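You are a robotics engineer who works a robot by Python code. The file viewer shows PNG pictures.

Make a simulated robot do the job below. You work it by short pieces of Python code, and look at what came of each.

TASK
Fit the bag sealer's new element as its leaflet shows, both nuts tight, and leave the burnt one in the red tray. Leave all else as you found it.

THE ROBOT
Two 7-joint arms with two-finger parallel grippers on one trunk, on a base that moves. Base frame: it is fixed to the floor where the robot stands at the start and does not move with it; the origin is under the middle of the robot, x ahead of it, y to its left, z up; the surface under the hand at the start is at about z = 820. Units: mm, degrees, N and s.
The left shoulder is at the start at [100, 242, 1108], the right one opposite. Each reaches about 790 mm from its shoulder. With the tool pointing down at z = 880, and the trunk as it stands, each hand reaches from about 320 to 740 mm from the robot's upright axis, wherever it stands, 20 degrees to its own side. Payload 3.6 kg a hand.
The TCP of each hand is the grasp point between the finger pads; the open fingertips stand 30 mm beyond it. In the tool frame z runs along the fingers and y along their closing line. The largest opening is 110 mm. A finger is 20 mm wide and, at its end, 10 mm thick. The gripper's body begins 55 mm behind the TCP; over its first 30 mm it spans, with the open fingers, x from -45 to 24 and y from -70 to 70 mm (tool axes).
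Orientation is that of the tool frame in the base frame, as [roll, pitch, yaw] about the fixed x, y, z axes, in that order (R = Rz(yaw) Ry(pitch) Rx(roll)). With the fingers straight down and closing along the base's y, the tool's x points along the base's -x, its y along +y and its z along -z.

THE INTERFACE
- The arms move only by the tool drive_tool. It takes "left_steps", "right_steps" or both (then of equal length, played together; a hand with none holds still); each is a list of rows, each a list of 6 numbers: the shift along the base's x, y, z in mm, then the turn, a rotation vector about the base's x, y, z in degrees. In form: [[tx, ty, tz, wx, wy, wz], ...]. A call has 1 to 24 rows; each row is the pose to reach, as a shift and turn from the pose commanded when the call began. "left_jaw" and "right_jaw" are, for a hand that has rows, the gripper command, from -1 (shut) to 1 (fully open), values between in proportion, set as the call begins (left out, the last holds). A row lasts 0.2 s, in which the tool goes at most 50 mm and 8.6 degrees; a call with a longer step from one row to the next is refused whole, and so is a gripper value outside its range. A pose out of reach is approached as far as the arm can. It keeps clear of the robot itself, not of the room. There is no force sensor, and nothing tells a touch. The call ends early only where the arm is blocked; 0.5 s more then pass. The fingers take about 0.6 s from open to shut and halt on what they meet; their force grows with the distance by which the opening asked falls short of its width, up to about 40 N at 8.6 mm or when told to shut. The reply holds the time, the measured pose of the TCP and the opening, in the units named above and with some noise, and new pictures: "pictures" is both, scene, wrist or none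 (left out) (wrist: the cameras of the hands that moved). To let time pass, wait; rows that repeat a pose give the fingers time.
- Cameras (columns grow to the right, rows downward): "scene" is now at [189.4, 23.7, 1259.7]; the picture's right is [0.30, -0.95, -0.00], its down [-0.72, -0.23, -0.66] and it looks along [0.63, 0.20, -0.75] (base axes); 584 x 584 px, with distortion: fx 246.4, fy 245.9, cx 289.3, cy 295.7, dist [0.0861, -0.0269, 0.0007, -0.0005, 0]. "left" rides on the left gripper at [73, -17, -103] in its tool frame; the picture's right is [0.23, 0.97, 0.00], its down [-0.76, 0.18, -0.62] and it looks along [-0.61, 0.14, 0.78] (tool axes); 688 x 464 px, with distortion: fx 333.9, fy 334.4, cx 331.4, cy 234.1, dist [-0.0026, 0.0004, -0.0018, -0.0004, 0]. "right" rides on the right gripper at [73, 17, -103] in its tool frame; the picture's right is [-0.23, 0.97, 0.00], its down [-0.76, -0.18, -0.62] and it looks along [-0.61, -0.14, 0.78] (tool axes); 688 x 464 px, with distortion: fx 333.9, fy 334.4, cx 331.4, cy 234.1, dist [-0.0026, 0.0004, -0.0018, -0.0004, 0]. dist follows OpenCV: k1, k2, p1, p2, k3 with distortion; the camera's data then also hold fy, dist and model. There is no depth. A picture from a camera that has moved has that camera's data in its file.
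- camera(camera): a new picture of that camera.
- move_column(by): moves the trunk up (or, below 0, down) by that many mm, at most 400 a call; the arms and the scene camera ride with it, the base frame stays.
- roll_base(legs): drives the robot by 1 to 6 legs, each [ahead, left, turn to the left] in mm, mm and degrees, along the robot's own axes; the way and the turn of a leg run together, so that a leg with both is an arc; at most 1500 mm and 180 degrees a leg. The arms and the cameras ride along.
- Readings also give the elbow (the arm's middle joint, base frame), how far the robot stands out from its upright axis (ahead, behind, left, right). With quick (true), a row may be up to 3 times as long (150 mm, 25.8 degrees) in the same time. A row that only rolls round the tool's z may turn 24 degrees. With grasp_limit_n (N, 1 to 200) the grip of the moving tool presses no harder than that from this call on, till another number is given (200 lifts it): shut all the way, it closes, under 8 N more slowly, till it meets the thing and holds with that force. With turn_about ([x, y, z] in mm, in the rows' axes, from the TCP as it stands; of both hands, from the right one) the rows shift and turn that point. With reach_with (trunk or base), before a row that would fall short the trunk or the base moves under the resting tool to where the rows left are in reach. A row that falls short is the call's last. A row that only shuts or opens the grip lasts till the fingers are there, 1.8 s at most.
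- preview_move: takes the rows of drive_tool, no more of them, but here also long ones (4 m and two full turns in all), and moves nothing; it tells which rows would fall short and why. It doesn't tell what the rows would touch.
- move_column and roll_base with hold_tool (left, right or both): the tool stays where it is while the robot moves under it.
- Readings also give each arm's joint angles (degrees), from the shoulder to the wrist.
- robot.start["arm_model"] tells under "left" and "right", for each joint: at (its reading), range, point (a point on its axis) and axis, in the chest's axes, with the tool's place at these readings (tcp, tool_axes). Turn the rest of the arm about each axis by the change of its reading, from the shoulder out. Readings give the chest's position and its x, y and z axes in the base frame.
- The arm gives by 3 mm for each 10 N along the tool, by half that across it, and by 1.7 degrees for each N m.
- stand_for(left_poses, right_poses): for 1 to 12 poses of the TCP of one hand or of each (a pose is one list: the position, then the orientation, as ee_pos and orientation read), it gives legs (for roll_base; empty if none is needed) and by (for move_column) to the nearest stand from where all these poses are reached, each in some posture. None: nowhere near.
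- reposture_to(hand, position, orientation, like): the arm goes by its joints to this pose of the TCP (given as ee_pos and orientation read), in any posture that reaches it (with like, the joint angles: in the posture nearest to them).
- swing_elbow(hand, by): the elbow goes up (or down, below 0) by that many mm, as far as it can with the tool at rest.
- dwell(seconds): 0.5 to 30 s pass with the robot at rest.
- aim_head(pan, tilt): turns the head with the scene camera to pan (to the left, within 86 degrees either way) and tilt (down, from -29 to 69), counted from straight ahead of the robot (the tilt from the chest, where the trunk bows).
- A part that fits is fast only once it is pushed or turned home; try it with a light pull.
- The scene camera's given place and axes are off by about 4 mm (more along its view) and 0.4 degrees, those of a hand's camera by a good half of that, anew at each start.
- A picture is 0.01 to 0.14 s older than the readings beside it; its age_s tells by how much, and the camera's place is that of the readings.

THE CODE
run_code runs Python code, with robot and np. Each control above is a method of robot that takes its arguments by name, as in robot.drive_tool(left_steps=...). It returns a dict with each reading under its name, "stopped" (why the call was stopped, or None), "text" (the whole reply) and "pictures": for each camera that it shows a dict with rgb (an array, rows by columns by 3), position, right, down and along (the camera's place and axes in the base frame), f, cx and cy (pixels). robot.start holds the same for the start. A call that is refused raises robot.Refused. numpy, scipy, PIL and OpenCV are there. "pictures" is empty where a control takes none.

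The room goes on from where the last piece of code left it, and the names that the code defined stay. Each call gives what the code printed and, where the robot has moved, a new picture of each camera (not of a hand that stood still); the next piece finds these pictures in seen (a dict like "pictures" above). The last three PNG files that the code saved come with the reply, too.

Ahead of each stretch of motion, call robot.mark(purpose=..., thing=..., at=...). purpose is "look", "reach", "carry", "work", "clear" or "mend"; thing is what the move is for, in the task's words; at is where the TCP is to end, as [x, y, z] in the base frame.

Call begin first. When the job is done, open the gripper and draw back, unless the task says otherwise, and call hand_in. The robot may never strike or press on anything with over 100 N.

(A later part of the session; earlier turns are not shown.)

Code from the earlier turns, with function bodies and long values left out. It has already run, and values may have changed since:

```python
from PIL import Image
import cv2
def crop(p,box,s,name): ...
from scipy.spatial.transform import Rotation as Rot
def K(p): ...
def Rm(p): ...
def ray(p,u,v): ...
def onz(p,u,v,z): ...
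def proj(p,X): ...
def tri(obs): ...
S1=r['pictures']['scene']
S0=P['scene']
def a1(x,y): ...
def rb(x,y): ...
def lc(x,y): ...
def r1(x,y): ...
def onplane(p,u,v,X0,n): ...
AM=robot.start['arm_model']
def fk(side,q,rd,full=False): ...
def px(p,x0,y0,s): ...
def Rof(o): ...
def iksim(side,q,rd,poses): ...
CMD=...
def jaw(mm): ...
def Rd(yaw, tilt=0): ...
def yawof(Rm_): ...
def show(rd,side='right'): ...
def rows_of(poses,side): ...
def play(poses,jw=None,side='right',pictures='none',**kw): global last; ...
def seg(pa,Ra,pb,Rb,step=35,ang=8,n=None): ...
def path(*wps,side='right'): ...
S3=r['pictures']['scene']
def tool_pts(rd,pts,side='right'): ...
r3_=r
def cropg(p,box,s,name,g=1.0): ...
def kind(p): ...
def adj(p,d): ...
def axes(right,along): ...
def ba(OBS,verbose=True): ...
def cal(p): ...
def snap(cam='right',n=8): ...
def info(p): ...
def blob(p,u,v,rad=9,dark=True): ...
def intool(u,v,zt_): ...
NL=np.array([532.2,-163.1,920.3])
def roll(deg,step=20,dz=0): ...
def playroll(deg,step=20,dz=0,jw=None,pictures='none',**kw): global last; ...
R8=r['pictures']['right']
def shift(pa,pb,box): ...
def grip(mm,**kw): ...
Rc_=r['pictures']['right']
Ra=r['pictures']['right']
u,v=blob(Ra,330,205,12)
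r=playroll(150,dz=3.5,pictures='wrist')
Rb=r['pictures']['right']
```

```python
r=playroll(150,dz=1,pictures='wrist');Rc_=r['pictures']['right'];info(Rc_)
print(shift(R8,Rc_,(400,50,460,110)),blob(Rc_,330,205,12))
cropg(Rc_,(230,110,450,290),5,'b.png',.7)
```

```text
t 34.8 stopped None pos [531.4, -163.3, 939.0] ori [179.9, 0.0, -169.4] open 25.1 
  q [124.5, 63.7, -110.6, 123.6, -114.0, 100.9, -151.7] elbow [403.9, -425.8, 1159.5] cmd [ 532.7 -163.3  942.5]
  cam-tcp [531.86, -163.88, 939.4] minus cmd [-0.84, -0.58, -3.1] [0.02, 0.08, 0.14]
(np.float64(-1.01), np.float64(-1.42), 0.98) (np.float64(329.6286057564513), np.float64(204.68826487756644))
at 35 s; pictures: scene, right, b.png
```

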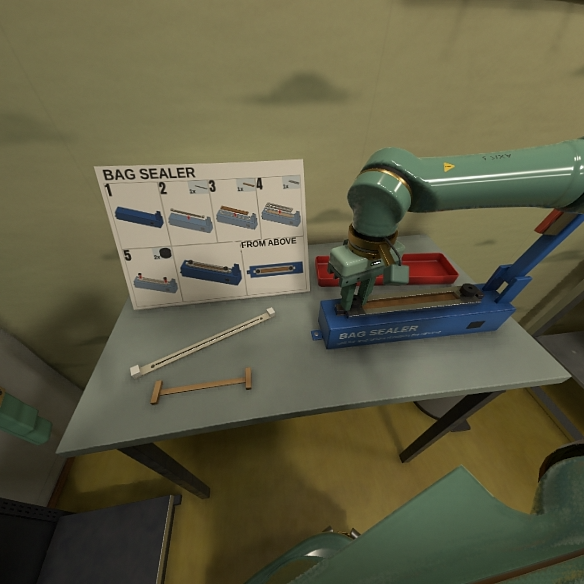

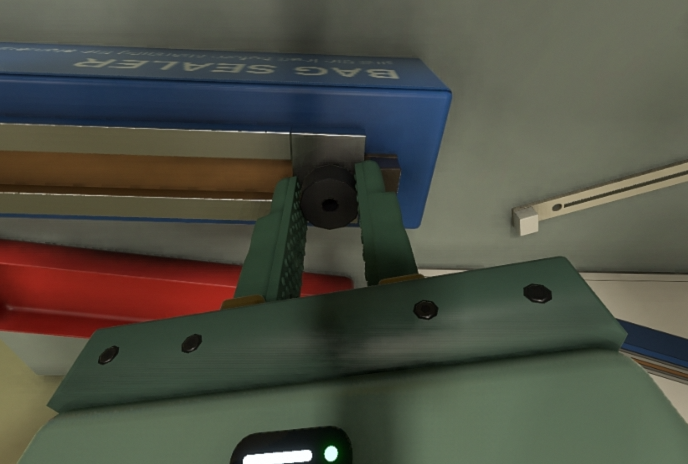

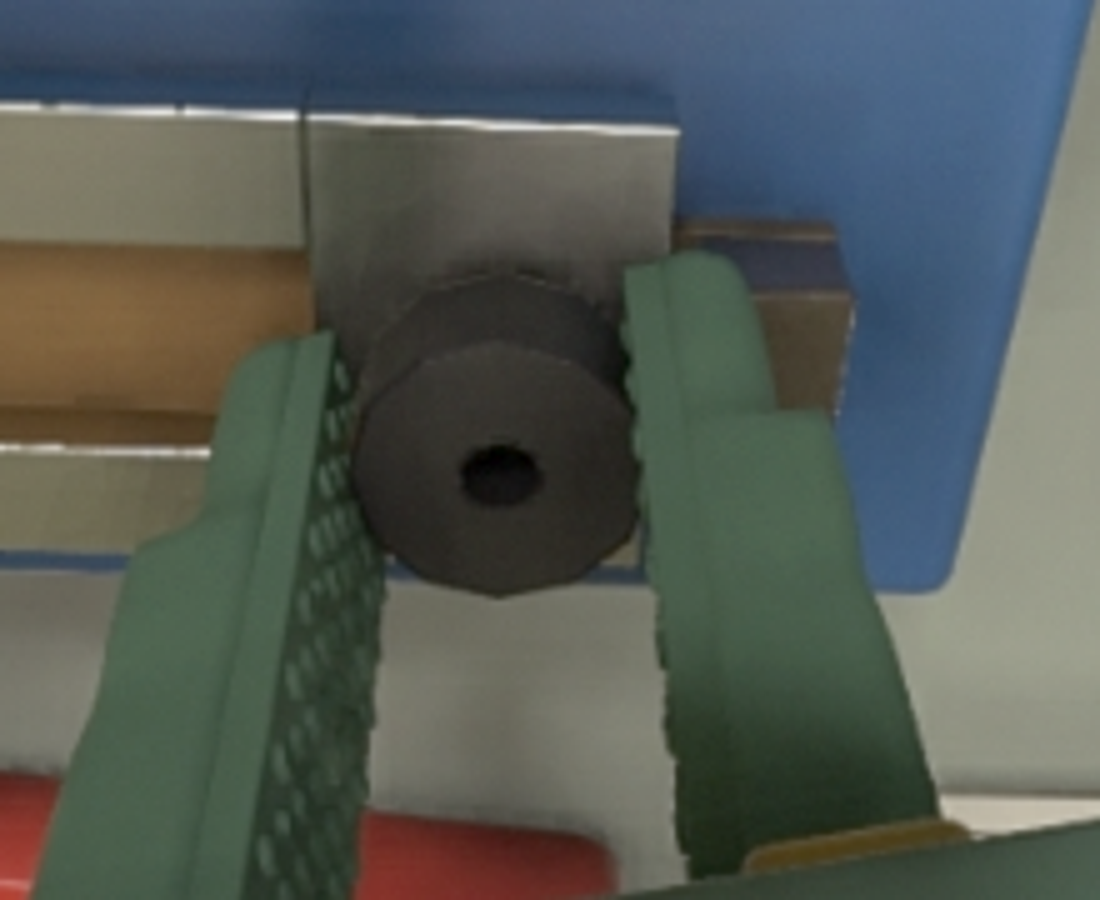

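```python
turned=900;zg=938.8
def stroke():
    global turned,zg
    grip(38)
    playroll(-300,step=23.5,dz=zg-CMD['right'][0][2])
    r=grip(0);z0=r['right_ee_pos'][2]
    r=playroll(150,dz=4.2);turned+=150
    if r['right_ee_pos'][2]-z0>3: return True
    r=playroll(150,dz=.6,pictures='wrist');turned+=150;zg+=.8
    return r['right_ee_pos'][2]-z0>3.2
for i in range(2):
    free=stroke();print('turned',turned,free)
    if free:break
```

```text
t 35.4 stopped None pos [532.0, -164.5, 942.8] ori [179.7, -0.1, -169.7] open 38.1 
  q [124.8, 63.7, -110.3, 123.3, -113.8, 101.4, -152.1] elbow [405.7, -423.3, 1154.7] cmd [ 532.7 -163.3  942.5]
t 38.4 stopped None pos [531.6, -163.1, 937.5] ori [179.8, 0.0, -109.9] open 38.1 
  q [97.0, 64.5, -78.3, 123.6, -129.0, 119.1, 140.6] elbow [410.4, -424.6, 1097.1] cmd [ 532.7 -163.3  938.8]
t 39.0 stopped None pos [530.8, -162.9, 939.2] ori [179.8, 0.2, -109.8] open 25.2 
  q [97.0, 64.5, -78.3, 123.5, -128.9, 119.0, 140.5] elbow [410.4, -424.6, 1097.1] cmd [ 532.7 -163.3  938.8]
t 41.0 stopped None pos [530.5, -163.3, 939.7] ori [179.9, 0.3, 40.4] open 25.1 
  q [110.8, 64.8, -94.8, 123.6, -121.4, 109.8, -5.0] elbow [407.4, -422.7, 1127.0] cmd [ 532.7 -163.3  943. ]
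t 43.1 stopped None pos [531.4, -162.6, 938.9] ori [179.9, 0.0, -169.3] open 25.1 
  q [124.5, 63.7, -110.4, 123.7, -114.0, 101.1, -151.8] elbow [404.9, -422.3, 1155.0] cmd [ 532.7 -163.3  943.6]
turned 1200 False
t 43.7 stopped None pos [531.7, -162.0, 944.6] ori [179.9, 0.0, -169.7] open 37.8 
  q [125.0, 63.7, -110.2, 123.5, -113.7, 101.7, -152.0] elbow [404.3, -426.8, 1159.3] cmd [ 532.7 -163.3  943.6]
t 46.7 stopped None pos [531.4, -161.8, 940.0] ori [-179.9, 0.0, -110.1] open 37.8 
  q [96.8, 64.5, -78.0, 123.7, -129.3, 119.3, 140.6] elbow [408.6, -423.5, 1096.5] cmd [ 532.7 -163.3  939.6]
t 47.3 stopped None pos [531.5, -162.0, 940.3] ori [-179.9, -0.1, -110.0] open 24.9 
  q [96.9, 64.4, -78.1, 123.6, -129.3, 119.4, 140.5] elbow [408.6, -423.5, 1096.5] cmd [ 532.7 -163.3  939.6]
t 49.4 stopped None pos [531.8, -162.9, 940.7] ori [-179.8, 0.4, 40.5] open 24.9 
  q [111.2, 64.6, -95.7, 123.1, -120.7, 109.1, -5.1] elbow [410.7, -423.8, 1131.1] cmd [ 532.7 -163.3  943.8]
t 51.3 stopped None pos [531.2, -162.2, 945.6] ori [179.9, -0.1, -169.6] open 24.8 
  q [124.0, 63.4, -109.6, 123.3, -114.1, 102.1, -152.1] elbow [407.2, -423.6, 1159.9] cmd [ 532.7 -163.3  944.4]
turned 1500 True
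at 51 s; pictures: scene, right
```

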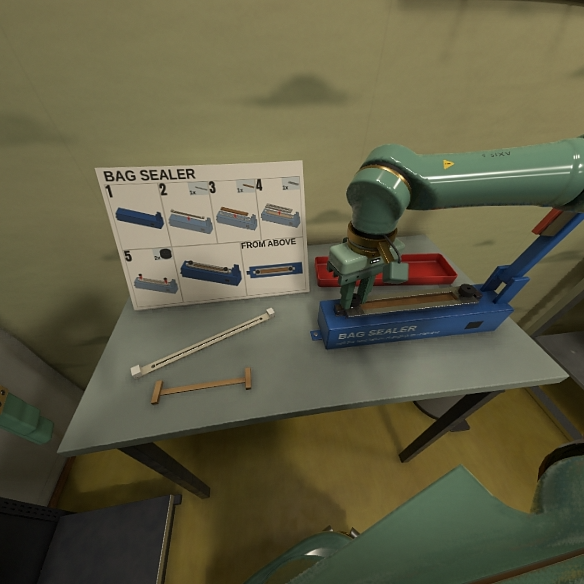

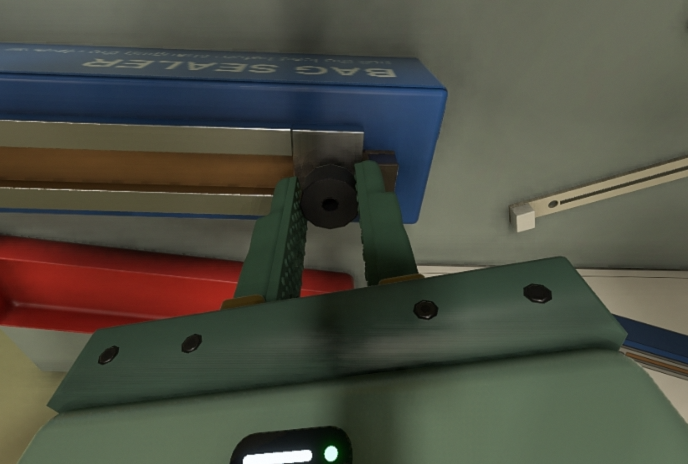

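```python
robot.mark(purpose="carry",thing="left nut",at=[505,-25,853])
p=CMD['right'][0]
r=play(path((p+[0,0,22],None,12),([526,-135,972],Rd(170))),pictures='wrist');R10=r['pictures']['right'];info(R10)
r=play(path(([510,-50,955],Rd(125)),([505,-25,900],Rd(100)),([505,-25,860],None,20)),pictures='both');R11=r['pictures']['right'];S6=r['pictures']['scene'];info(R11)
print(blob(R11,330,205,12))
cropg(R10,(150,70,450,290),5,'a.png',.7);cropg(R11,(230,110,450,290),5,'b.png',.7)
```

```text
t 52.8 stopped None pos [523.9, -134.6, 972.2] ori [180.0, -0.2, 169.8] open 24.8 
  q [124.1, 59.0, -104.3, 123.1, -112.3, 106.2, -128.8] elbow [421.6, -408.3, 1170.1] cmd [ 526. -135.  972.]
  cam-tcp [525.61, -135.24, 973.62] minus cmd [-0.39, -0.24, 1.62] [-0.01, 0.08, -0.32]
t 55.6 stopped None pos [502.1, -24.8, 860.3] ori [-179.9, -0.2, 99.8] open 24.8 
  q [102.4, 39.3, -100.1, 119.6, -125.2, 97.1, -36.3] elbow [486.3, -309.0, 1097.0] cmd [505. -25. 860.]
  cam-tcp [503.75, -25.95, 862.72] minus cmd [-1.25, -0.95, 2.72] [0.22, 0.0, -0.24]
(np.float64(330.2510887772194), np.float64(205.22412060301508))
at 56 s; pictures: scene, right, a.png, b.png
```

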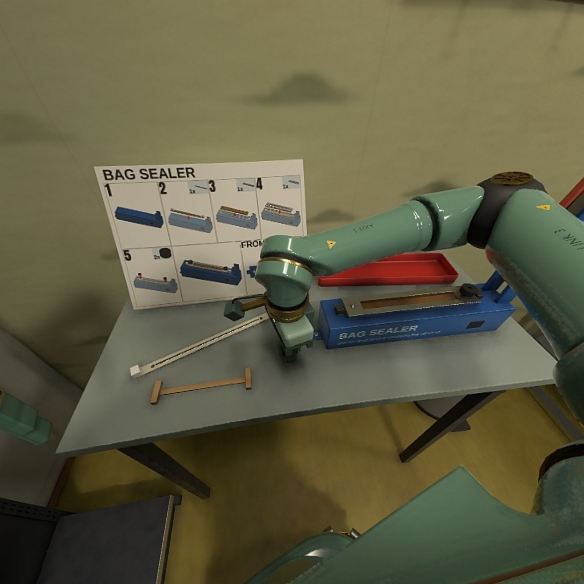

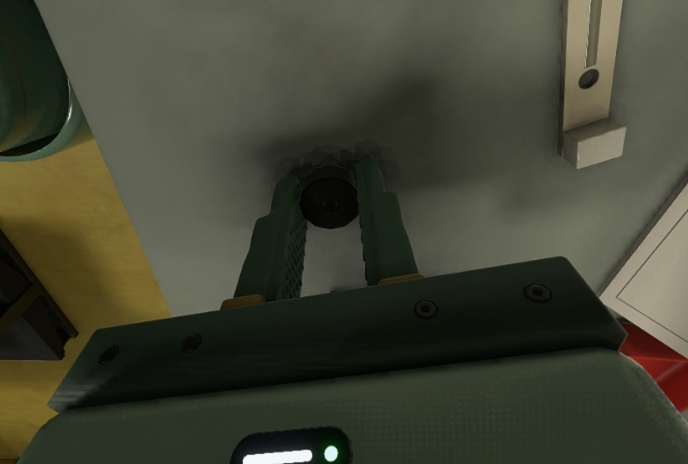

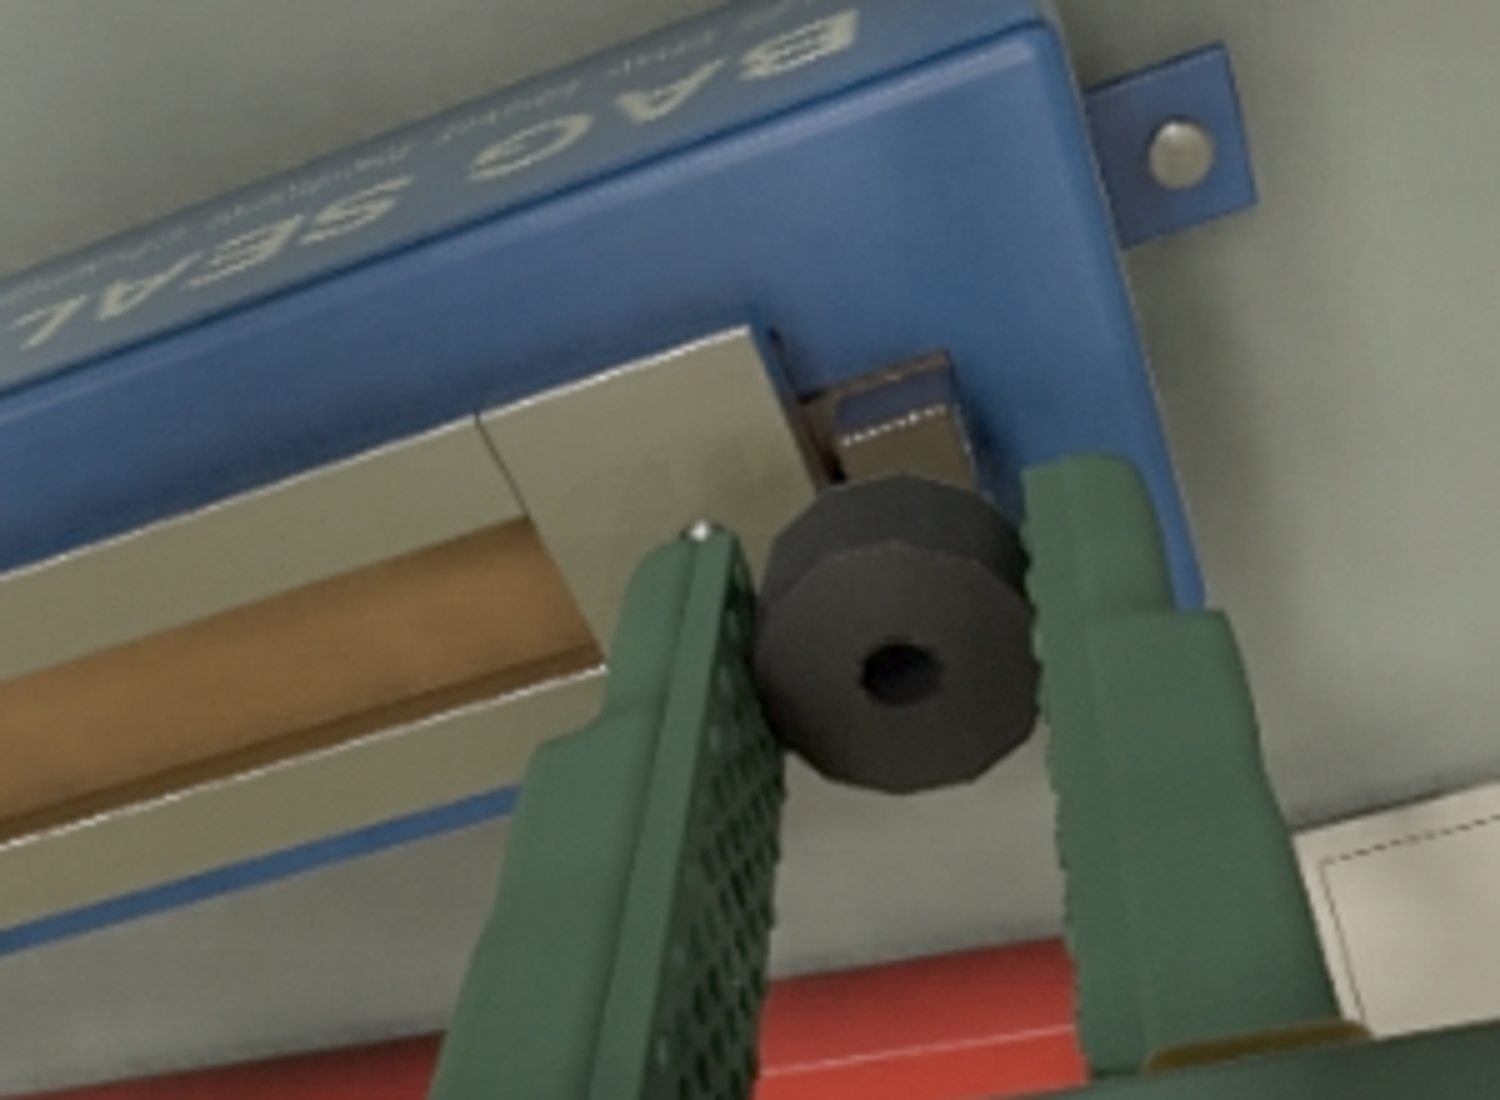

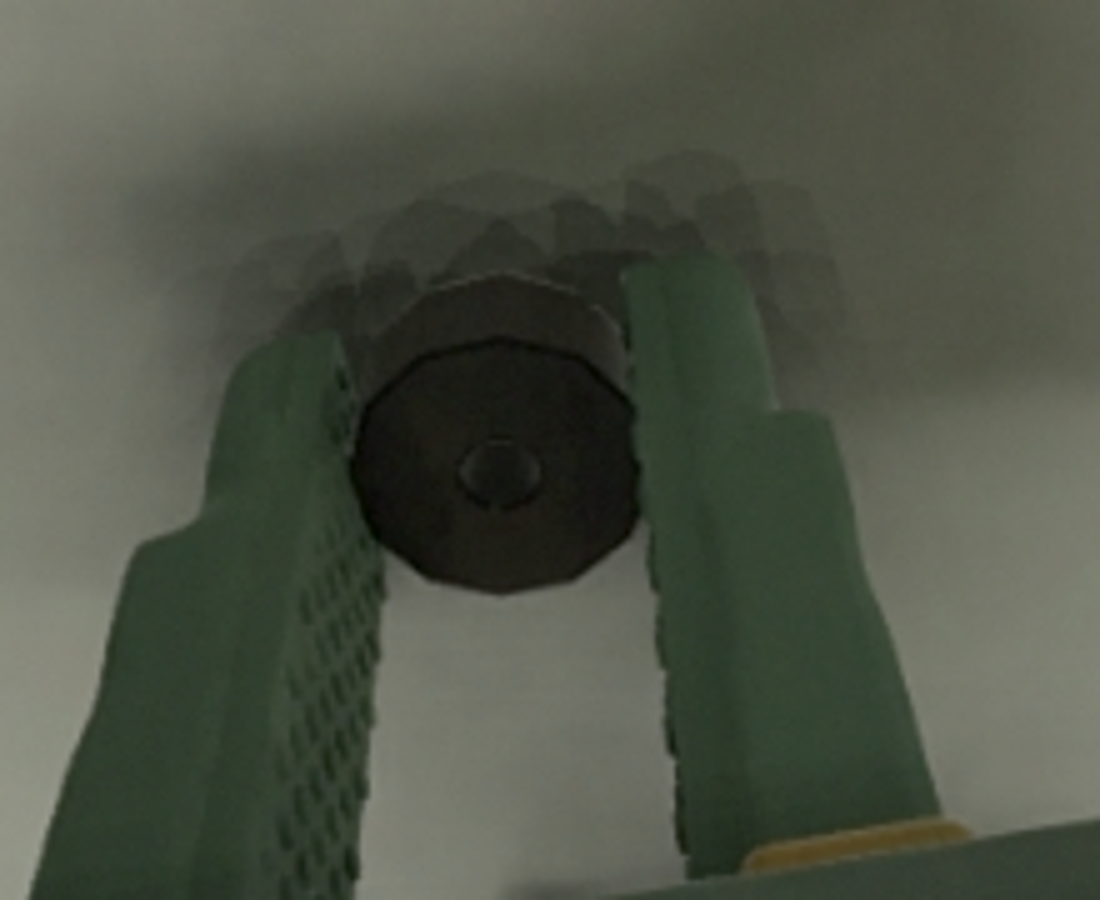

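```python
r=play(path(([505,-25,851],None,5)),pictures='wrist');info(r['pictures']['right'])
robot.mark(purpose="clear",thing="left nut",at=[505,-35,930])
r=grip(44,pictures='wrist');R12=r['pictures']['right'];info(R12);u,v=blob(R12,330,205,9,dark=False);print(u,v)
r=play(path(([505,-25,885],None),([507,-45,945],None)),pictures='both');R13=r['pictures']['right'];S7=r['pictures']['scene'];info(R13)
cropg(R12,(230,110,450,290),4,'a.png',.7)
```

```text
t 56.2 stopped None pos [502.8, -24.4, 853.2] ori [-179.9, -0.2, 99.8] open 24.8 
  q [101.4, 39.0, -100.6, 119.1, -126.0, 96.3, -36.0] elbow [487.2, -312.1, 1095.0] cmd [505. -25. 851.]
  cam-tcp [503.36, -24.85, 852.8] minus cmd [-1.64, 0.15, 1.8] [0.16, 0.03, -0.27]
t 56.9 stopped None pos [502.5, -25.7, 851.3] ori [-179.9, -0.2, 99.8] open 44.1 
  q [101.3, 39.0, -100.7, 119.1, -126.1, 96.2, -36.0] elbow [488.5, -310.0, 1091.8] cmd [505. -25. 851.]
  cam-tcp [504.1, -26.44, 851.27] minus cmd [-0.9, -1.44, 0.27] [0.17, 0.01, -0.19]
329.9643028079132 204.61498883216336
t 58.0 stopped None pos [504.3, -46.5, 946.6] ori [179.9, -0.4, 100.0] open 44.1 
  q [113.1, 44.0, -95.5, 122.1, -116.4, 105.6, -43.5] elbow [472.3, -331.5, 1146.4] cmd [507. -45. 945.]
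  cam-tcp [506.91, -47.38, 945.18] minus cmd [-0.09, -2.38, 0.18] [0.32, -0.02, -0.16]
at 58 s; pictures: scene, right, a.png
```

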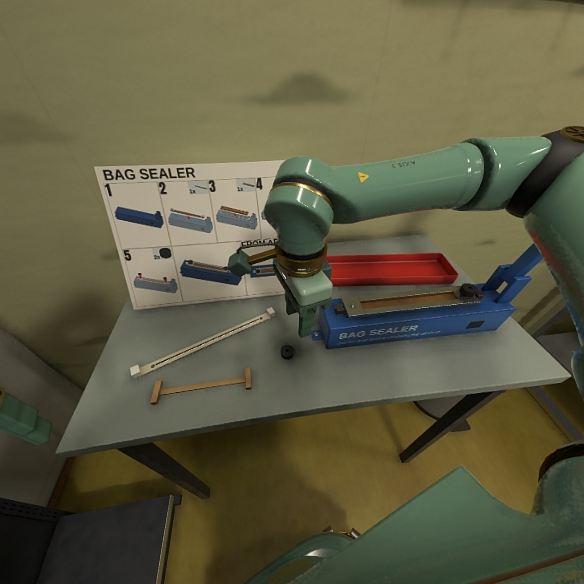

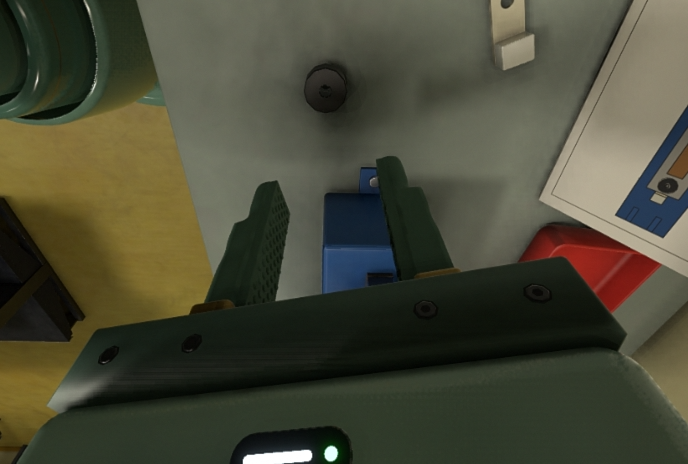

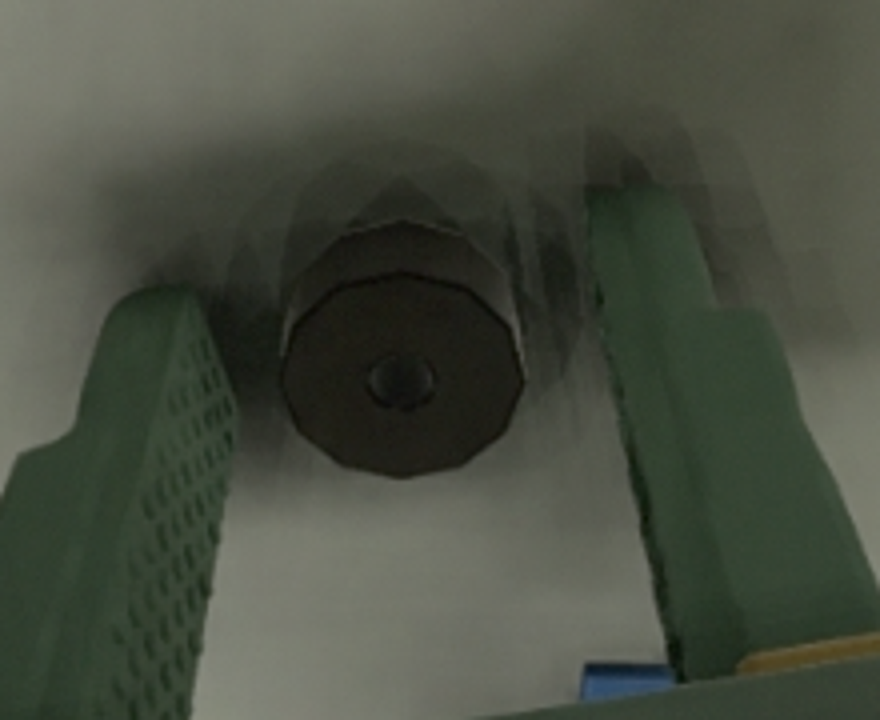

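```python
NUT1=np.array([503.3,-25.3])
NR=np.array([513.8,-394.3,920.3]);aa=(NR-NL)/np.linalg.norm(NR-NL);aa[2]=0;nn=np.array([-aa[1],aa[0],0])
def loc(X): return np.array([(X-NR)@aa,(X-NR)@nn,X[2]])
s1z=px(S1,370,100,6)
for n,q,off in (('pad far bot',(234,643),7),('pad far top',(485,147),7),('pad near bot',(250,654),-7),('pad near top',(505,150),-7),('bar back bot',(338,652),-7),('bar back top',(612,158),-7),('arm near back bot',(255,875),-10),('arm near back top',(668,155),-10),('arm far front',(287,660),10),('arm far front bot',(160,900),10),('cheek near front top',(215,895),-20),('cheek near back top',(287,885),-20),('cheek near bot',(163,1033),-20),('cheek far top',(145,843),20),('cheek far bot',(103,975),20)):
    o=s1z(*q);print(n,loc(onplane(cal(S1),o[1],o[2],NR+nn*off,nn)))
def overlay(p,lines,name,box=None,s=3):
    box=box or (0,0,p['rgb'].shape[1],p['rgb'].shape[0])
    im=np.array(Image.fromarray(p['rgb']).crop(box).resize((int((box[2]-box[0])*s),int((box[3]-box[1])*s)),Image.BICUBIC))
    q=cal(p)
    for L_,col in lines:
        uv=(proj(q,L_)+.5-np.array(box[:2]))*s
        cv2.polylines(im,[np.round(uv*16).astype(np.int32)],False,col,1,cv2.LINE_AA,4)
    Image.fromarray(im).save(name)
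def boxl(x,y,z):
    c=lambda i,j,k:[x[i],y[j],z[k]]
    return np.array([c(0,0,0),c(1,0,0),c(1,1,0),c(0,1,0),c(0,0,0),c(0,0,1),c(1,0,1),c(1,0,0),c(1,0,1),c(1,1,1),c(1,1,0),c(1,1,1),c(0,1,1),c(0,1,0),c(0,1,1),c(0,0,1)],float)
def circ(rad,z): t=np.linspace(0,2*np.pi,37);return np.c_[rad*np.cos(t),rad*np.sin(t),z+0*t]
G=[(boxl((-20,20),(-66,66),(-55,-78)),(255,0,0)),(boxl((-45,24),(-64,64),(-78,-108)),(255,255,0)),(circ(42,-130),(0,255,255)),(circ(48,-190),(0,255,255)),(boxl((60,100),(0,35),(-90,-135)),(255,0,255))]
overlay(S7,[(tool_pts(r,g),c) for g,c in G],'a.png',(210,140,380,360),5)
overlay(S3,[(tool_pts(r3_,g),c) for g,c in G],'b.png',(270,70,440,320),5)
overlay(S0,[(tool_pts(robot.start,g),c) for g,c in G],'c.png',(350,0,584,340),3.5)
```

```text
pad far bot [  49.4    7.  1034.4]
pad far top [  72.6    7.  1163.8]
pad near bot [  42.7   -7.  1038.1]
pad near top [  63.9   -7.  1166.4]
bar back bot [  79.3   -7.  1031.7]
bar back top [ 102.   -7. 1161.]
arm near back bot [ 80.8 -10.  948.3]
arm near back top [ 117.6  -10.  1160.6]
arm far front [  78.2   10.  1021.7]
arm far front bot [ 62.1  10.  929.6]
cheek near front top [ 53.9 -20.  952.9]
cheek near back top [ 86.2 -20.  948.9]
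cheek near bot [ 55.6 -20.  889. ]
cheek far top [ 55.4  20.  950.4]
cheek far bot [ 57.6  20.  888.1]
at 58 s; pictures: a.png, b.png, c.png
```

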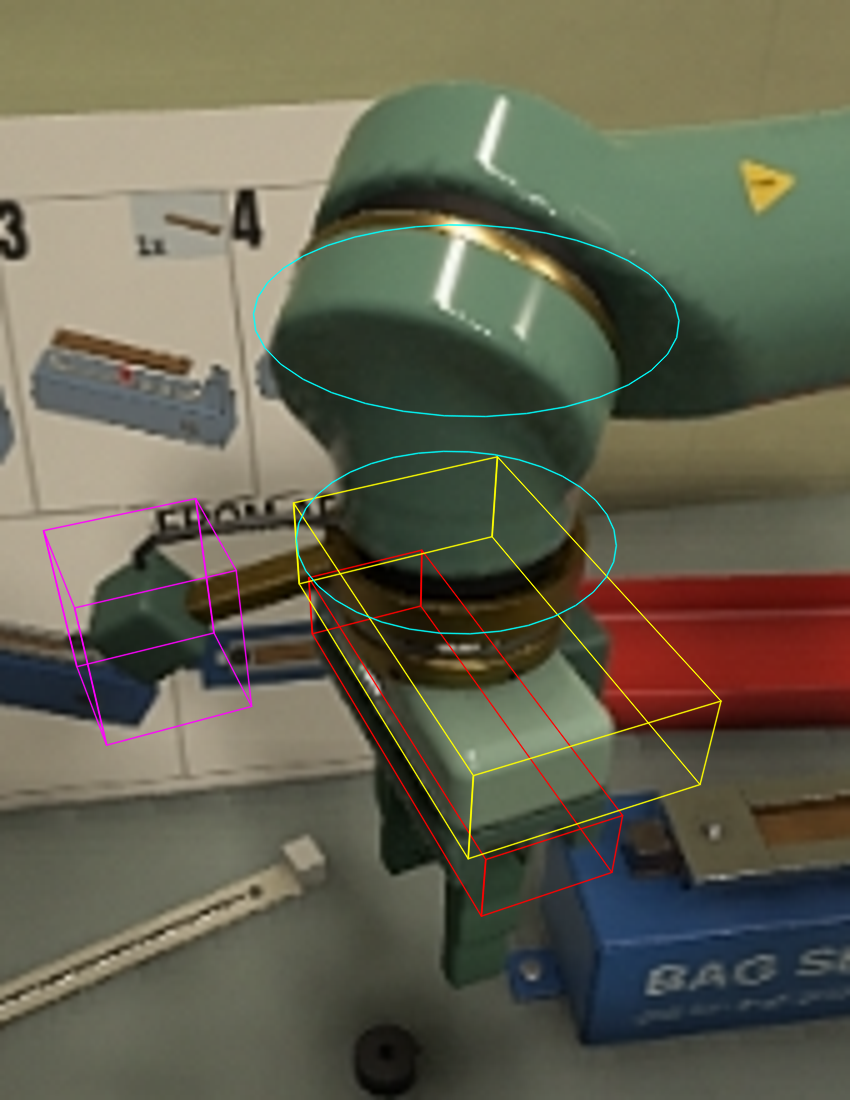

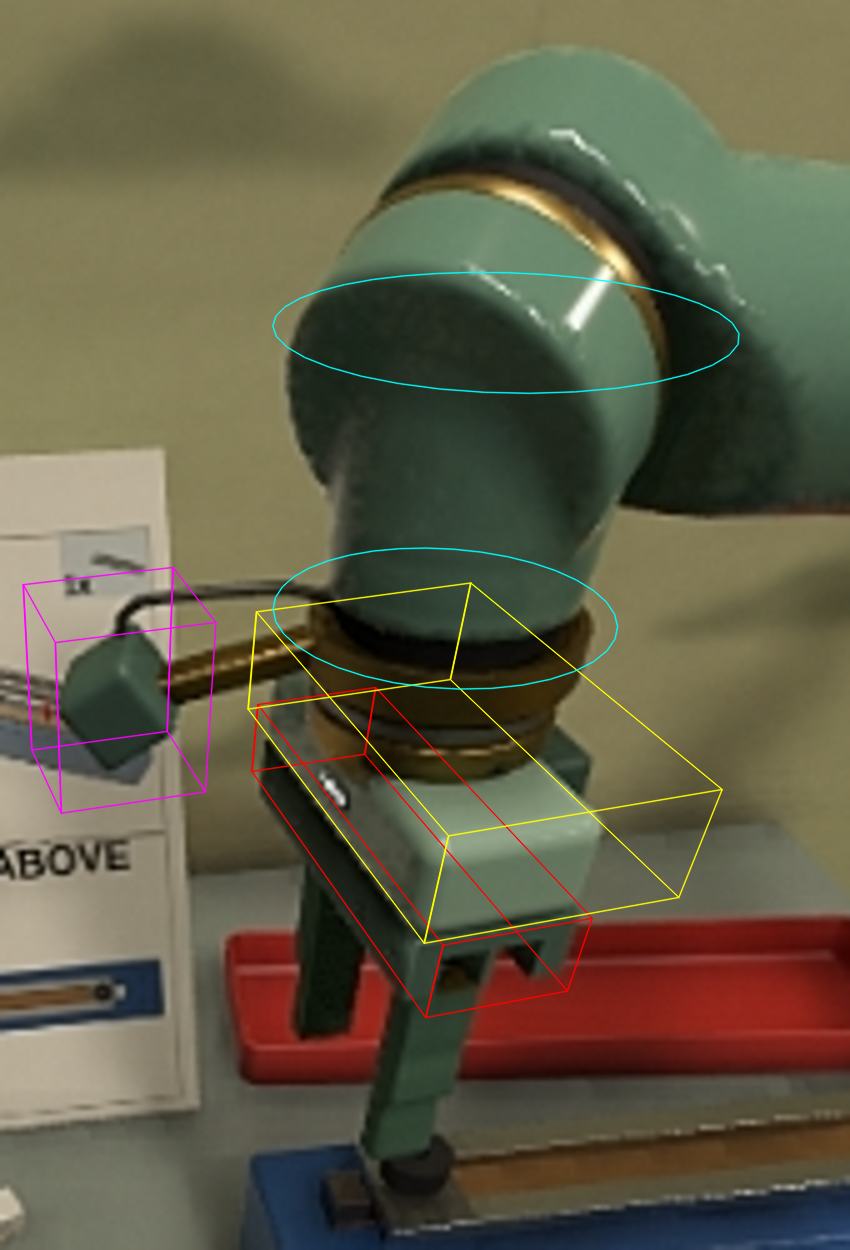

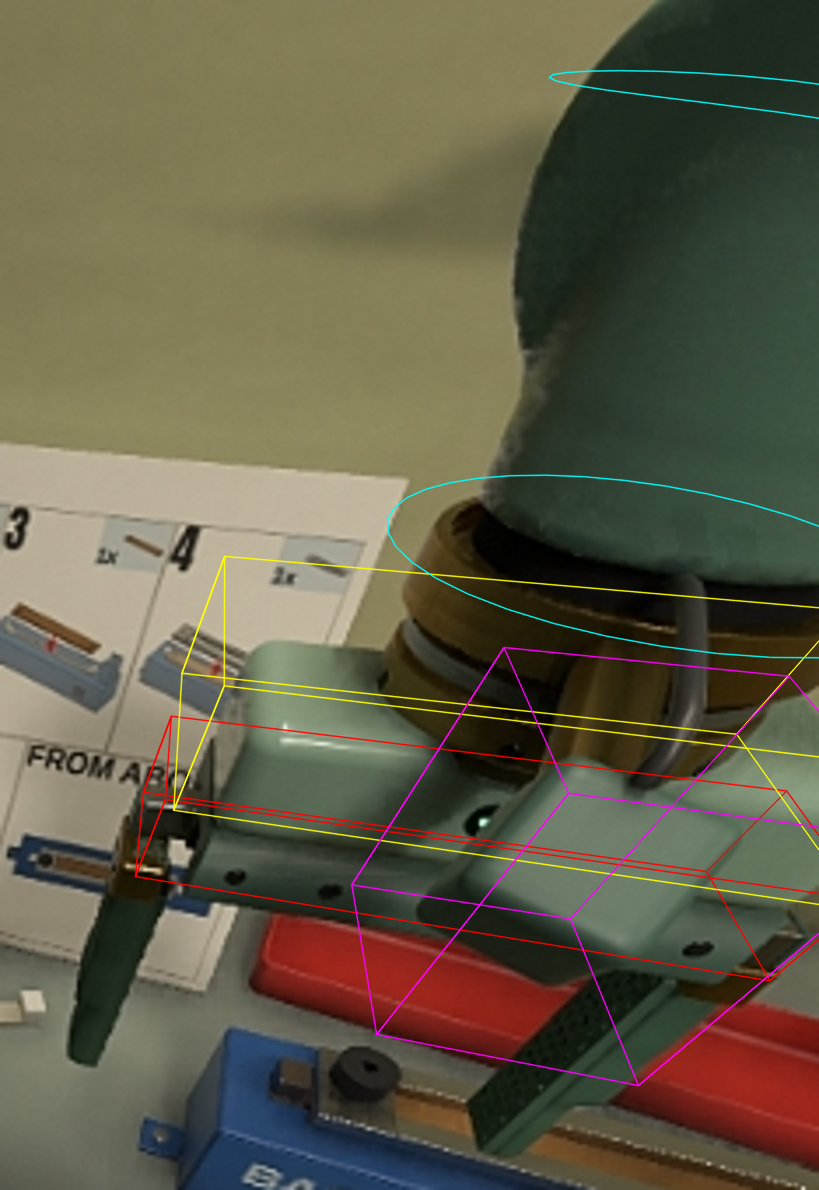

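```python
from scipy.spatial import cKDTree
# lever point cloud (along, across, z)
LP=[]
sl=np.tan(np.radians(9.8))
for z in np.arange(930,1340,4.):
    f=62+(z-930)*sl;b=f+17
    for a_ in np.linspace(f,b,4):
        for n_ in (-11,0,11): LP.append([a_,n_,z])
    if z>=1032:
        for a_ in np.linspace(44+(z-1036)*sl,f,8):
            for n_ in (-8,0,8): LP.append([a_,n_,z])
for z in np.arange(888,954,4.):
    for a_ in np.linspace(54,87,9):
        for n_ in (-22,-14,14,22): LP.append([a_,n_,z])
LP=np.array(LP);LW=NR*[1,1,0]+LP[:,:1]*aa+LP[:,1:2]*nn+LP[:,2:]*np.array([0,0,1.])
def dbox(Pt,x,y,z):
    lo=np.array([min(x),min(y),min(z)]);hi=np.array([max(x),max(y),max(z)]);return np.linalg.norm(np.maximum(0,np.maximum(lo-Pt,Pt-hi)),axis=1).min()
def dcap(a,b,ra_,rb_):
    t=np.clip((LW-a)@(b-a)/((b-a)@(b-a)),0,1);return (np.linalg.norm(LW-a-t[:,None]*(b-a),axis=1)-(ra_+t*(rb_-ra_))).min()
def clear_hand(p,Rg):
    Pt=(LW-p)@Rg
    dcyl=np.hypot(np.maximum(0,np.hypot(Pt[:,0],Pt[:,1])-38),np.maximum(0,np.maximum(Pt[:,2]+100,-160-Pt[:,2]))).min()
    return min(dbox(Pt,(-23,23),(-60,60),(-55,-102)),dbox(Pt,(-45,0),(-30,30),(-55,-102)),dbox(Pt,(30,100),(-5,40),(-88,-135)),dbox(Pt,(-11,11),(-38,38),(30,-55)),dcyl)
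def clear_arm(q,rd):
    t,Rt,pts=fk('right',q,rd,True);S,E,W=pts[1],pts[3],pts[5]
    return min(dcap(S,E,58,62),dcap(E,W,55,42),dcap(W,W+1e-3,55,55))
YA=np.degrees(np.arctan2(-aa[1],-aa[0]));print('axis yaw',YA)
def nutpose(C,yaw,tilt,d=7.):
    Rg=Rd(yaw,tilt);return np.array(C)-Rg[:,2]*(30-d),Rg
print(Rd(90,20))
def swing(q,rd,dz):
    q=np.array(q,float);t0,R0_,pts=fk('right',q,rd,True);zt_=pts[3][2]+dz
    for it in range(60):
        t,Rt,pts=fk('right',q,rd,True);e=np.r_[t0-t,200*Rot.from_matrix(R0_@Rt.T).as_rotvec(),np.clip(zt_-pts[3][2],-8,8)]
        J=np.zeros((7,7))
        for i in range(7):
            q2=q.copy();q2[i]+=.01;t2,R2_,p2=fk('right',q2,rd,True);J[:,i]=np.r_[t2-t,200*Rot.from_matrix(R2_@Rt.T).as_rotvec(),p2[3][2]-pts[3][2]]/.01
        q+=np.linalg.solve(J.T@J+1e-3*np.eye(7),J.T@e)
    return q
CR=np.array([NR[0],NR[1],915.])
for up in (0,100,170):
  q0=swing(r['right_joint angles'],r,up)
  for tilt in (20,28):
    pa,Ra_=nutpose(CR,YA,tilt)
    sim=iksim('right',q0,r,seg(*CMD['right'],pa,Ra_,25));qa=sim[-1][0]
    print('up',up,'tilt',tilt,'way',np.array([clear_arm(q,r) for q,e in sim]).min().round(),qa,sim[-1][1])
    for sg in (-1,1):
        ph=sg*np.arange(15,121,15);ps_=[nutpose(CR,YA+f,tilt) for f in ph];s2=iksim('right',qa,r,ps_)
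        print('  ',ph,'hand',np.array([clear_hand(*x) for x in ps_]).round(),'arm',np.array([clear_arm(q,r) for q,e in s2]).round(),s2[5][0])
```

```text
axis yaw 85.44971886233614
[[ 0.   1.   0. ]
 [ 0.9 -0.  -0.3]
 [-0.3  0.  -0.9]]
up 0 tilt 20 way 28.0 [ 134.    90.7 -119.3  121.1 -153.7  134.8  -95.3] [ 288.1 -495.2 1106.3]
   [ -15  -30  -45  -60  -75  -90 -105 -120] hand [33. 24. 19. 15. 14. 10.  0.  0.] arm [ 35.  23.  12.   0. -12. -23. -35. -45.] [ 127.2   86.  -114.3   97.5 -130.3  136.7  -22.3]
   [ 15  30  45  60  75  90 105 120] hand [33. 24. 19. 15. 14. 10.  0.  0.] arm [55. 63. 61. 53. 43. 31. 18.  4.] [ 133.9  113.  -110.5  129.1 -138.4  105.3 -179.9]
up 0 tilt 28 way 29.0 [ 141.4   86.  -130.8  122.7 -160.3  139.4  -93.5] [ 307.4 -488.4 1119.6]
   [ -15  -30  -45  -60  -75  -90 -105 -120] hand [34. 24. 18. 16. 18. 14.  7.  0.] arm [ 40.  27.  13.  -1. -15. -30. -44. -45.] [ 124.7   80.8 -115.9   90.2 -131.1  143.8  -29.8]
   [ 15  30  45  60  75  90 105 120] hand [34. 24. 18. 16. 18. 14.  7.  0.] arm [68. 80. 84. 75. 65. 52. 38. 24.] [ 144.1  121.3 -117.   133.9 -146.1  104.8 -182.4]
up 100 tilt 20 way 53.0 [ 189.9   70.6 -188.3  121.1 -124.7  102.7  -74.1] [ 292.7 -477.2 1205.4]
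   [ -15  -30  -45  -60  -75  -90 -105 -120] hand [33. 24. 19. 15. 14. 10.  0.  0.] arm [ 42.  31.  19.   6.  -7. -20. -33. -44.] [ 169.8   79.2 -164.6   97.4 -114.2  122.1  -15.1]
   [ 15  30  45  60  75  90 105 120] hand [33. 24. 19. 15. 14. 10.  0.  0.] arm [62. 67. 61. 53. 43. 31. 18.  4.] [ 222.2   57.2 -229.4  129.1 -103.7   52.  -154.3]
up 100 tilt 28 way 69.0 [ 177.6   62.1 -182.4  122.7 -124.1   99.1  -65.7] [ 320.3 -451.4 1239.5]
   [ -15  -30  -45  -60  -75  -90 -105 -120] hand [34. 24. 18. 16. 18. 14.  7.  0.] arm [ 56.  43.  29.  14.  -2. -19. -38. -45.] [ 159.8   69.6 -165.1   90.2 -102.3  119.6  -19.4]
   [ 15  30  45  60  75  90 105 120] hand [34. 24. 18. 16. 18. 14.  7.  0.] arm [80. 90. 84. 75. 65. 52. 38. 24.] [ 215.3   49.9 -232.2  133.9 -112.2   32.2 -135.4]
up 170 tilt 20 way 74.0 [ 177.8   41.  -198.   121.1  -91.7   61.9  -62.5] [ 326.5 -383.9 1321.7]
   [ -15  -30  -45  -60  -75  -90 -105 -120] hand [33. 24. 19. 15. 14. 10.  0.  0.] arm [ 72.  65.  55.  43.  29.  14.  -1. -17.] [ 169.2   46.6 -196.4   97.4  -63.7   81.9  -15.9]
   [ 15  30  45  60  75  90 105 120] hand [33. 24. 19. 15. 14. 10.  0.  0.] arm [72. 67. 61. 53. 43. 31. 18.  4.] [ 201.3   44.4 -223.4  129.1  -87.2   29.1 -151. ]
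up 170 tilt 28 way 98.0 [ 171.2   34.6 -195.4  122.7  -95.1   61.7  -54.1] [ 352.6 -349.6 1331.5]
   [ -15  -30  -45  -60  -75  -90 -105 -120] hand [34. 24. 18. 16. 18. 14.  7.  0.] arm [ 96.  88.  75.  60.  42.  21.  -0. -22.] [ 160.    43.2 -194.4   90.2  -60.    90.3  -24.6]
   [ 15  30  45  60  75  90 105 120] hand [34. 24. 18. 16. 18. 14.  7.  0.] arm [96. 91. 84. 75. 65. 52. 38. 24.] [ 192.2   35.4 -228.   133.9 -138.3    6.9  -87.3]
at 58 s; pictures: none, as the robot has not moved
```

```python
RG=np.array(AM['right']['range'])
def marg(q): return np.minimum(q-RG[:,0],RG[:,1]-q).min()
def nutpose2(C,phi,tilt,hi,d=7.):
    return nutpose(C,YA+phi-(180 if hi else 0),-tilt if hi else tilt,d)
for hi in (0,1):
 for tilt in (22,28,35):
    pa,Ra_=nutpose2(CR,30,tilt,hi)
    way=seg(*CMD['right'],[515,-250,975],Rd(15 if hi else 105),25)+seg([515,-250,975],Rd(15 if hi else 105),pa,Ra_,25)
    sim=iksim('right',r['right_joint angles'],r,way);qa=sim[-1][0]
    print('hi',hi,'tilt',tilt,'way',np.array([clear_arm(q,r) for q,e in sim]).min().round())
    for ph in (np.arange(30,-61,-15),np.arange(45,121,15)):
        ps_=[nutpose2(CR,f,tilt,hi) for f in ph];s2=iksim('right',qa,r,ps_)
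        for f,x,(q,e) in zip(ph,ps_,s2):
            if f in(-45,-30,0,30,60,90,105): print('   ',f,'hand',clear_hand(*x).round(),'arm',clear_arm(q,r).round(),q.round(),'m',marg(q).round(),e.round())
```

```text
hi 0 tilt 22 way 28.0
    30 hand 24.0 arm 68.0 [ 126.   98. -110.  129. -156.  126. -118.] m 8.0 [ 254. -503. 1093.]
    0 hand 40.0 arm 48.0 [ 126.   90. -112.  122. -156.  136.  -95.] m 8.0 [ 293. -494. 1108.]
    -30 hand 24.0 arm 24.0 [ 124.   85. -112.  112. -151.  142.  -73.] m 13.0 [ 316. -485. 1117.]
    -45 hand 18.0 arm 12.0 [ 123.   84. -110.  107. -147.  143.  -62.] m 17.0 [ 321. -483. 1118.]
    60 hand 16.0 arm 59.0 [ 126.  107. -108.  133. -149.  111. -144.] m 11.0 [ 208. -507. 1074.]
    90 hand 13.0 arm 36.0 [ 126.  114. -106.  130. -136.   99. -176.] m -4.0 [ 174. -504. 1061.]
    105 hand 0.0 arm 23.0 [ 126.  115. -104.  127. -128.   95. -194.] m -22.0 [ 167. -504. 1060.]
hi 0 tilt 28 way 28.0
    30 hand 24.0 arm 80.0 [ 126.   96. -112.  133. -164.  129. -116.] m 0.0 [ 260. -502. 1094.]
    0 hand 41.0 arm 53.0 [ 125.   87. -113.  123. -163.  142.  -96.] m 1.0 [ 307. -489. 1113.]
    -30 hand 24.0 arm 25.0 [ 122.   81. -112.  110. -157.  149.  -77.] m 7.0 [ 334. -477. 1122.]
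    -45 hand 18.0 arm 12.0 [ 120.   80. -110.  104. -153.  151.  -68.] m 11.0 [ 340. -474. 1122.]
    60 hand 16.0 arm 75.0 [ 127.  109. -110.  137. -156.  110. -141.] m 7.0 [ 199. -506. 1068.]
    90 hand 14.0 arm 52.0 [ 128.  118. -107.  134. -138.   93. -174.] m -2.0 [ 154. -500. 1048.]
    105 hand 7.0 arm 38.0 [ 127.  120. -106.  130. -128.   89. -193.] m -21.0 [ 145. -498. 1047.]
hi 0 tilt 35 way 28.0
    30 hand 24.0 arm 92.0 [ 125.   95. -116.  136. -174.  133. -114.] m -10.0 [ 269. -500. 1096.]
    0 hand 41.0 arm 57.0 [ 124.   83. -116.  124. -172.  149.  -98.] m -8.0 [ 325. -481. 1119.]
    -30 hand 24.0 arm 26.0 [ 121.   77. -114.  108. -166.  159.  -84.] m -2.0 [ 354. -466. 1125.]
    -45 hand 18.0 arm 12.0 [ 118.   76. -111.  101. -163.  163.  -77.] m 1.0 [ 360. -462. 1124.]
    60 hand 16.0 arm 94.0 [ 128.  111. -114.  142. -165.  108. -137.] m -1.0 [ 188. -505. 1061.]
    90 hand 16.0 arm 71.0 [ 129.  123. -110.  138. -142.   86. -171.] m 1.0 [ 129. -492. 1034.]
    105 hand 7.0 arm 57.0 [ 128.  125. -107.  132. -127.   80. -192.] m -20.0 [ 119. -490. 1034.]
hi 1 tilt 22 way 26.0
    30 hand 0.0 arm 68.0 [ 112.   97.  -98.  129. -153.  123.   65.] m 11.0 [ 254. -503. 1102.]
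    0 hand 0.0 arm 48.0 [ 112.   90.  -98.  122. -156.  136.   85.] m 8.0 [ 293. -494. 1108.]
    -30 hand 12.0 arm 24.0 [ 111.   85.  -98.  112. -153.  145.  104.] m 11.0 [ 316. -485. 1111.]
    -45 hand 18.0 arm 11.0 [ 110.   84.  -97.  107. -150.  146.  115.] m 14.0 [ 321. -483. 1112.]
    60 hand 0.0 arm 59.0 [ 113.  106.  -97.  133. -145.  106.   40.] m 11.0 [ 207. -508. 1094.]
    90 hand 4.0 arm 36.0 [ 114.  113.  -97.  130. -131.   92.    8.] m 14.0 [ 172. -507. 1087.]
    105 hand 0.0 arm 23.0 [ 113.  114.  -96.  127. -123.   88.  -10.] m 17.0 [ 164. -506. 1087.]
hi 1 tilt 28 way 26.0
    30 hand 2.0 arm 80.0 [ 111.   96.  -98.  133. -161.  126.   67.] m 3.0 [ 260. -502. 1103.]
    0 hand 12.0 arm 53.0 [ 110.   87.  -98.  123. -165.  144.   83.] m -1.0 [ 307. -489. 1109.]
    -30 hand 15.0 arm 25.0 [ 109.   82.  -98.  110. -163.  155.   98.] m 1.0 [ 333. -478. 1111.]
    -45 hand 18.0 arm 11.0 [ 107.   80.  -96.  104. -161.  158.  106.] m 3.0 [ 340. -474. 1111.]
    60 hand 0.0 arm 75.0 [ 113.  108.  -99.  137. -151.  104.   44.] m 7.0 [ 198. -508. 1092.]
    90 hand 4.0 arm 52.0 [ 114.  117.  -98.  134. -133.   85.   12.] m 10.0 [ 151. -504. 1082.]
    105 hand 0.0 arm 38.0 [ 113.  118.  -97.  130. -122.   80.   -8.] m 14.0 [ 141. -503. 1082.]
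hi 1 tilt 35 way 26.0
    30 hand 20.0 arm 92.0 [ 109.   94. -100.  136. -172.  131.   68.] m -8.0 [ 269. -500. 1103.]
    0 hand 30.0 arm 56.0 [ 109.   84. -100.  124. -178.  154.   77.] m -14.0 [ 324. -482. 1109.]
    -30 hand 24.0 arm 25.0 [ 110.   78. -101.  108. -179.  171.   85.] m -15.0 [ 353. -467. 1113.]
    -45 hand 18.0 arm 11.0 [ 110.   76. -102.  101. -178.  177.   89.] m -14.0 [ 359. -463. 1114.]
    60 hand 6.0 arm 94.0 [ 111.  109. -101.  142. -160.  101.   50.] m 2.0 [ 189. -508. 1091.]
    90 hand 6.0 arm 71.0 [ 113.  121. -100.  138. -136.   75.   17.] m 6.0 [ 126. -499. 1080.]
    105 hand 1.0 arm 57.0 [ 111.  123.  -99.  132. -121.   68.   -5.] m 12.0 [ 116. -497. 1082.]
at 58 s; pictures: none, as the robot has not moved
```

```python
TILT=22
def nr(phi,C=None,d=6.): return nutpose(CR if C is None else C,YA+phi,TILT,d)
pa,Ra_=nr(0);pa=pa-aa*35+[0,0,35]
way=path(([512,-110,975],Rd(95,5)),(pa,Ra_))
sim=iksim('right',r['right_joint angles'],r,way);print([clear_arm(q,r).round() for q,e in sim],pa)
print(robot.preview_move(right_steps=rows_of(way,'right'))['text'])
robot.mark(purpose="reach",thing="right nut",at=list(map(float,nr(-38)[0])))
r=play(way,jw=44,pictures='both');R14=r['pictures']['right'];S8=r['pictures']['scene'];info(R14);r14_=r
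print(clear_arm(r['right_joint angles'],r))
cropg(R14,(200,60,480,300),5,'a.png',.7)
crop(S8,(380,120,584,350),5,'b.png')
```

```text
[np.float64(52.0), np.float64(43.0), np.float64(38.0), np.float64(33.0), np.float64(38.0), np.float64(50.0), np.float64(63.0), np.float64(67.0), np.float64(66.0), np.float64(61.0)] [ 517.3 -350.4  972.3]
every row is in reach
t 60.4 stopped None pos [516.1, -348.9, 971.0] ori [-179.7, 21.9, 85.5] open 44.1 
  q [143.3, 83.6, -124.2, 123.2, -152.7, 143.3, -94.0] elbow [314.7, -482.3, 1134.0] cmd [ 517.3 -350.4  972.3]
  cam-tcp [516.98, -350.6, 972.07] minus cmd [-0.31, -0.16, -0.18] [0.13, 0.03, -0.06]
61.43285963941065
at 60 s; pictures: scene, right, a.png, b.png
```

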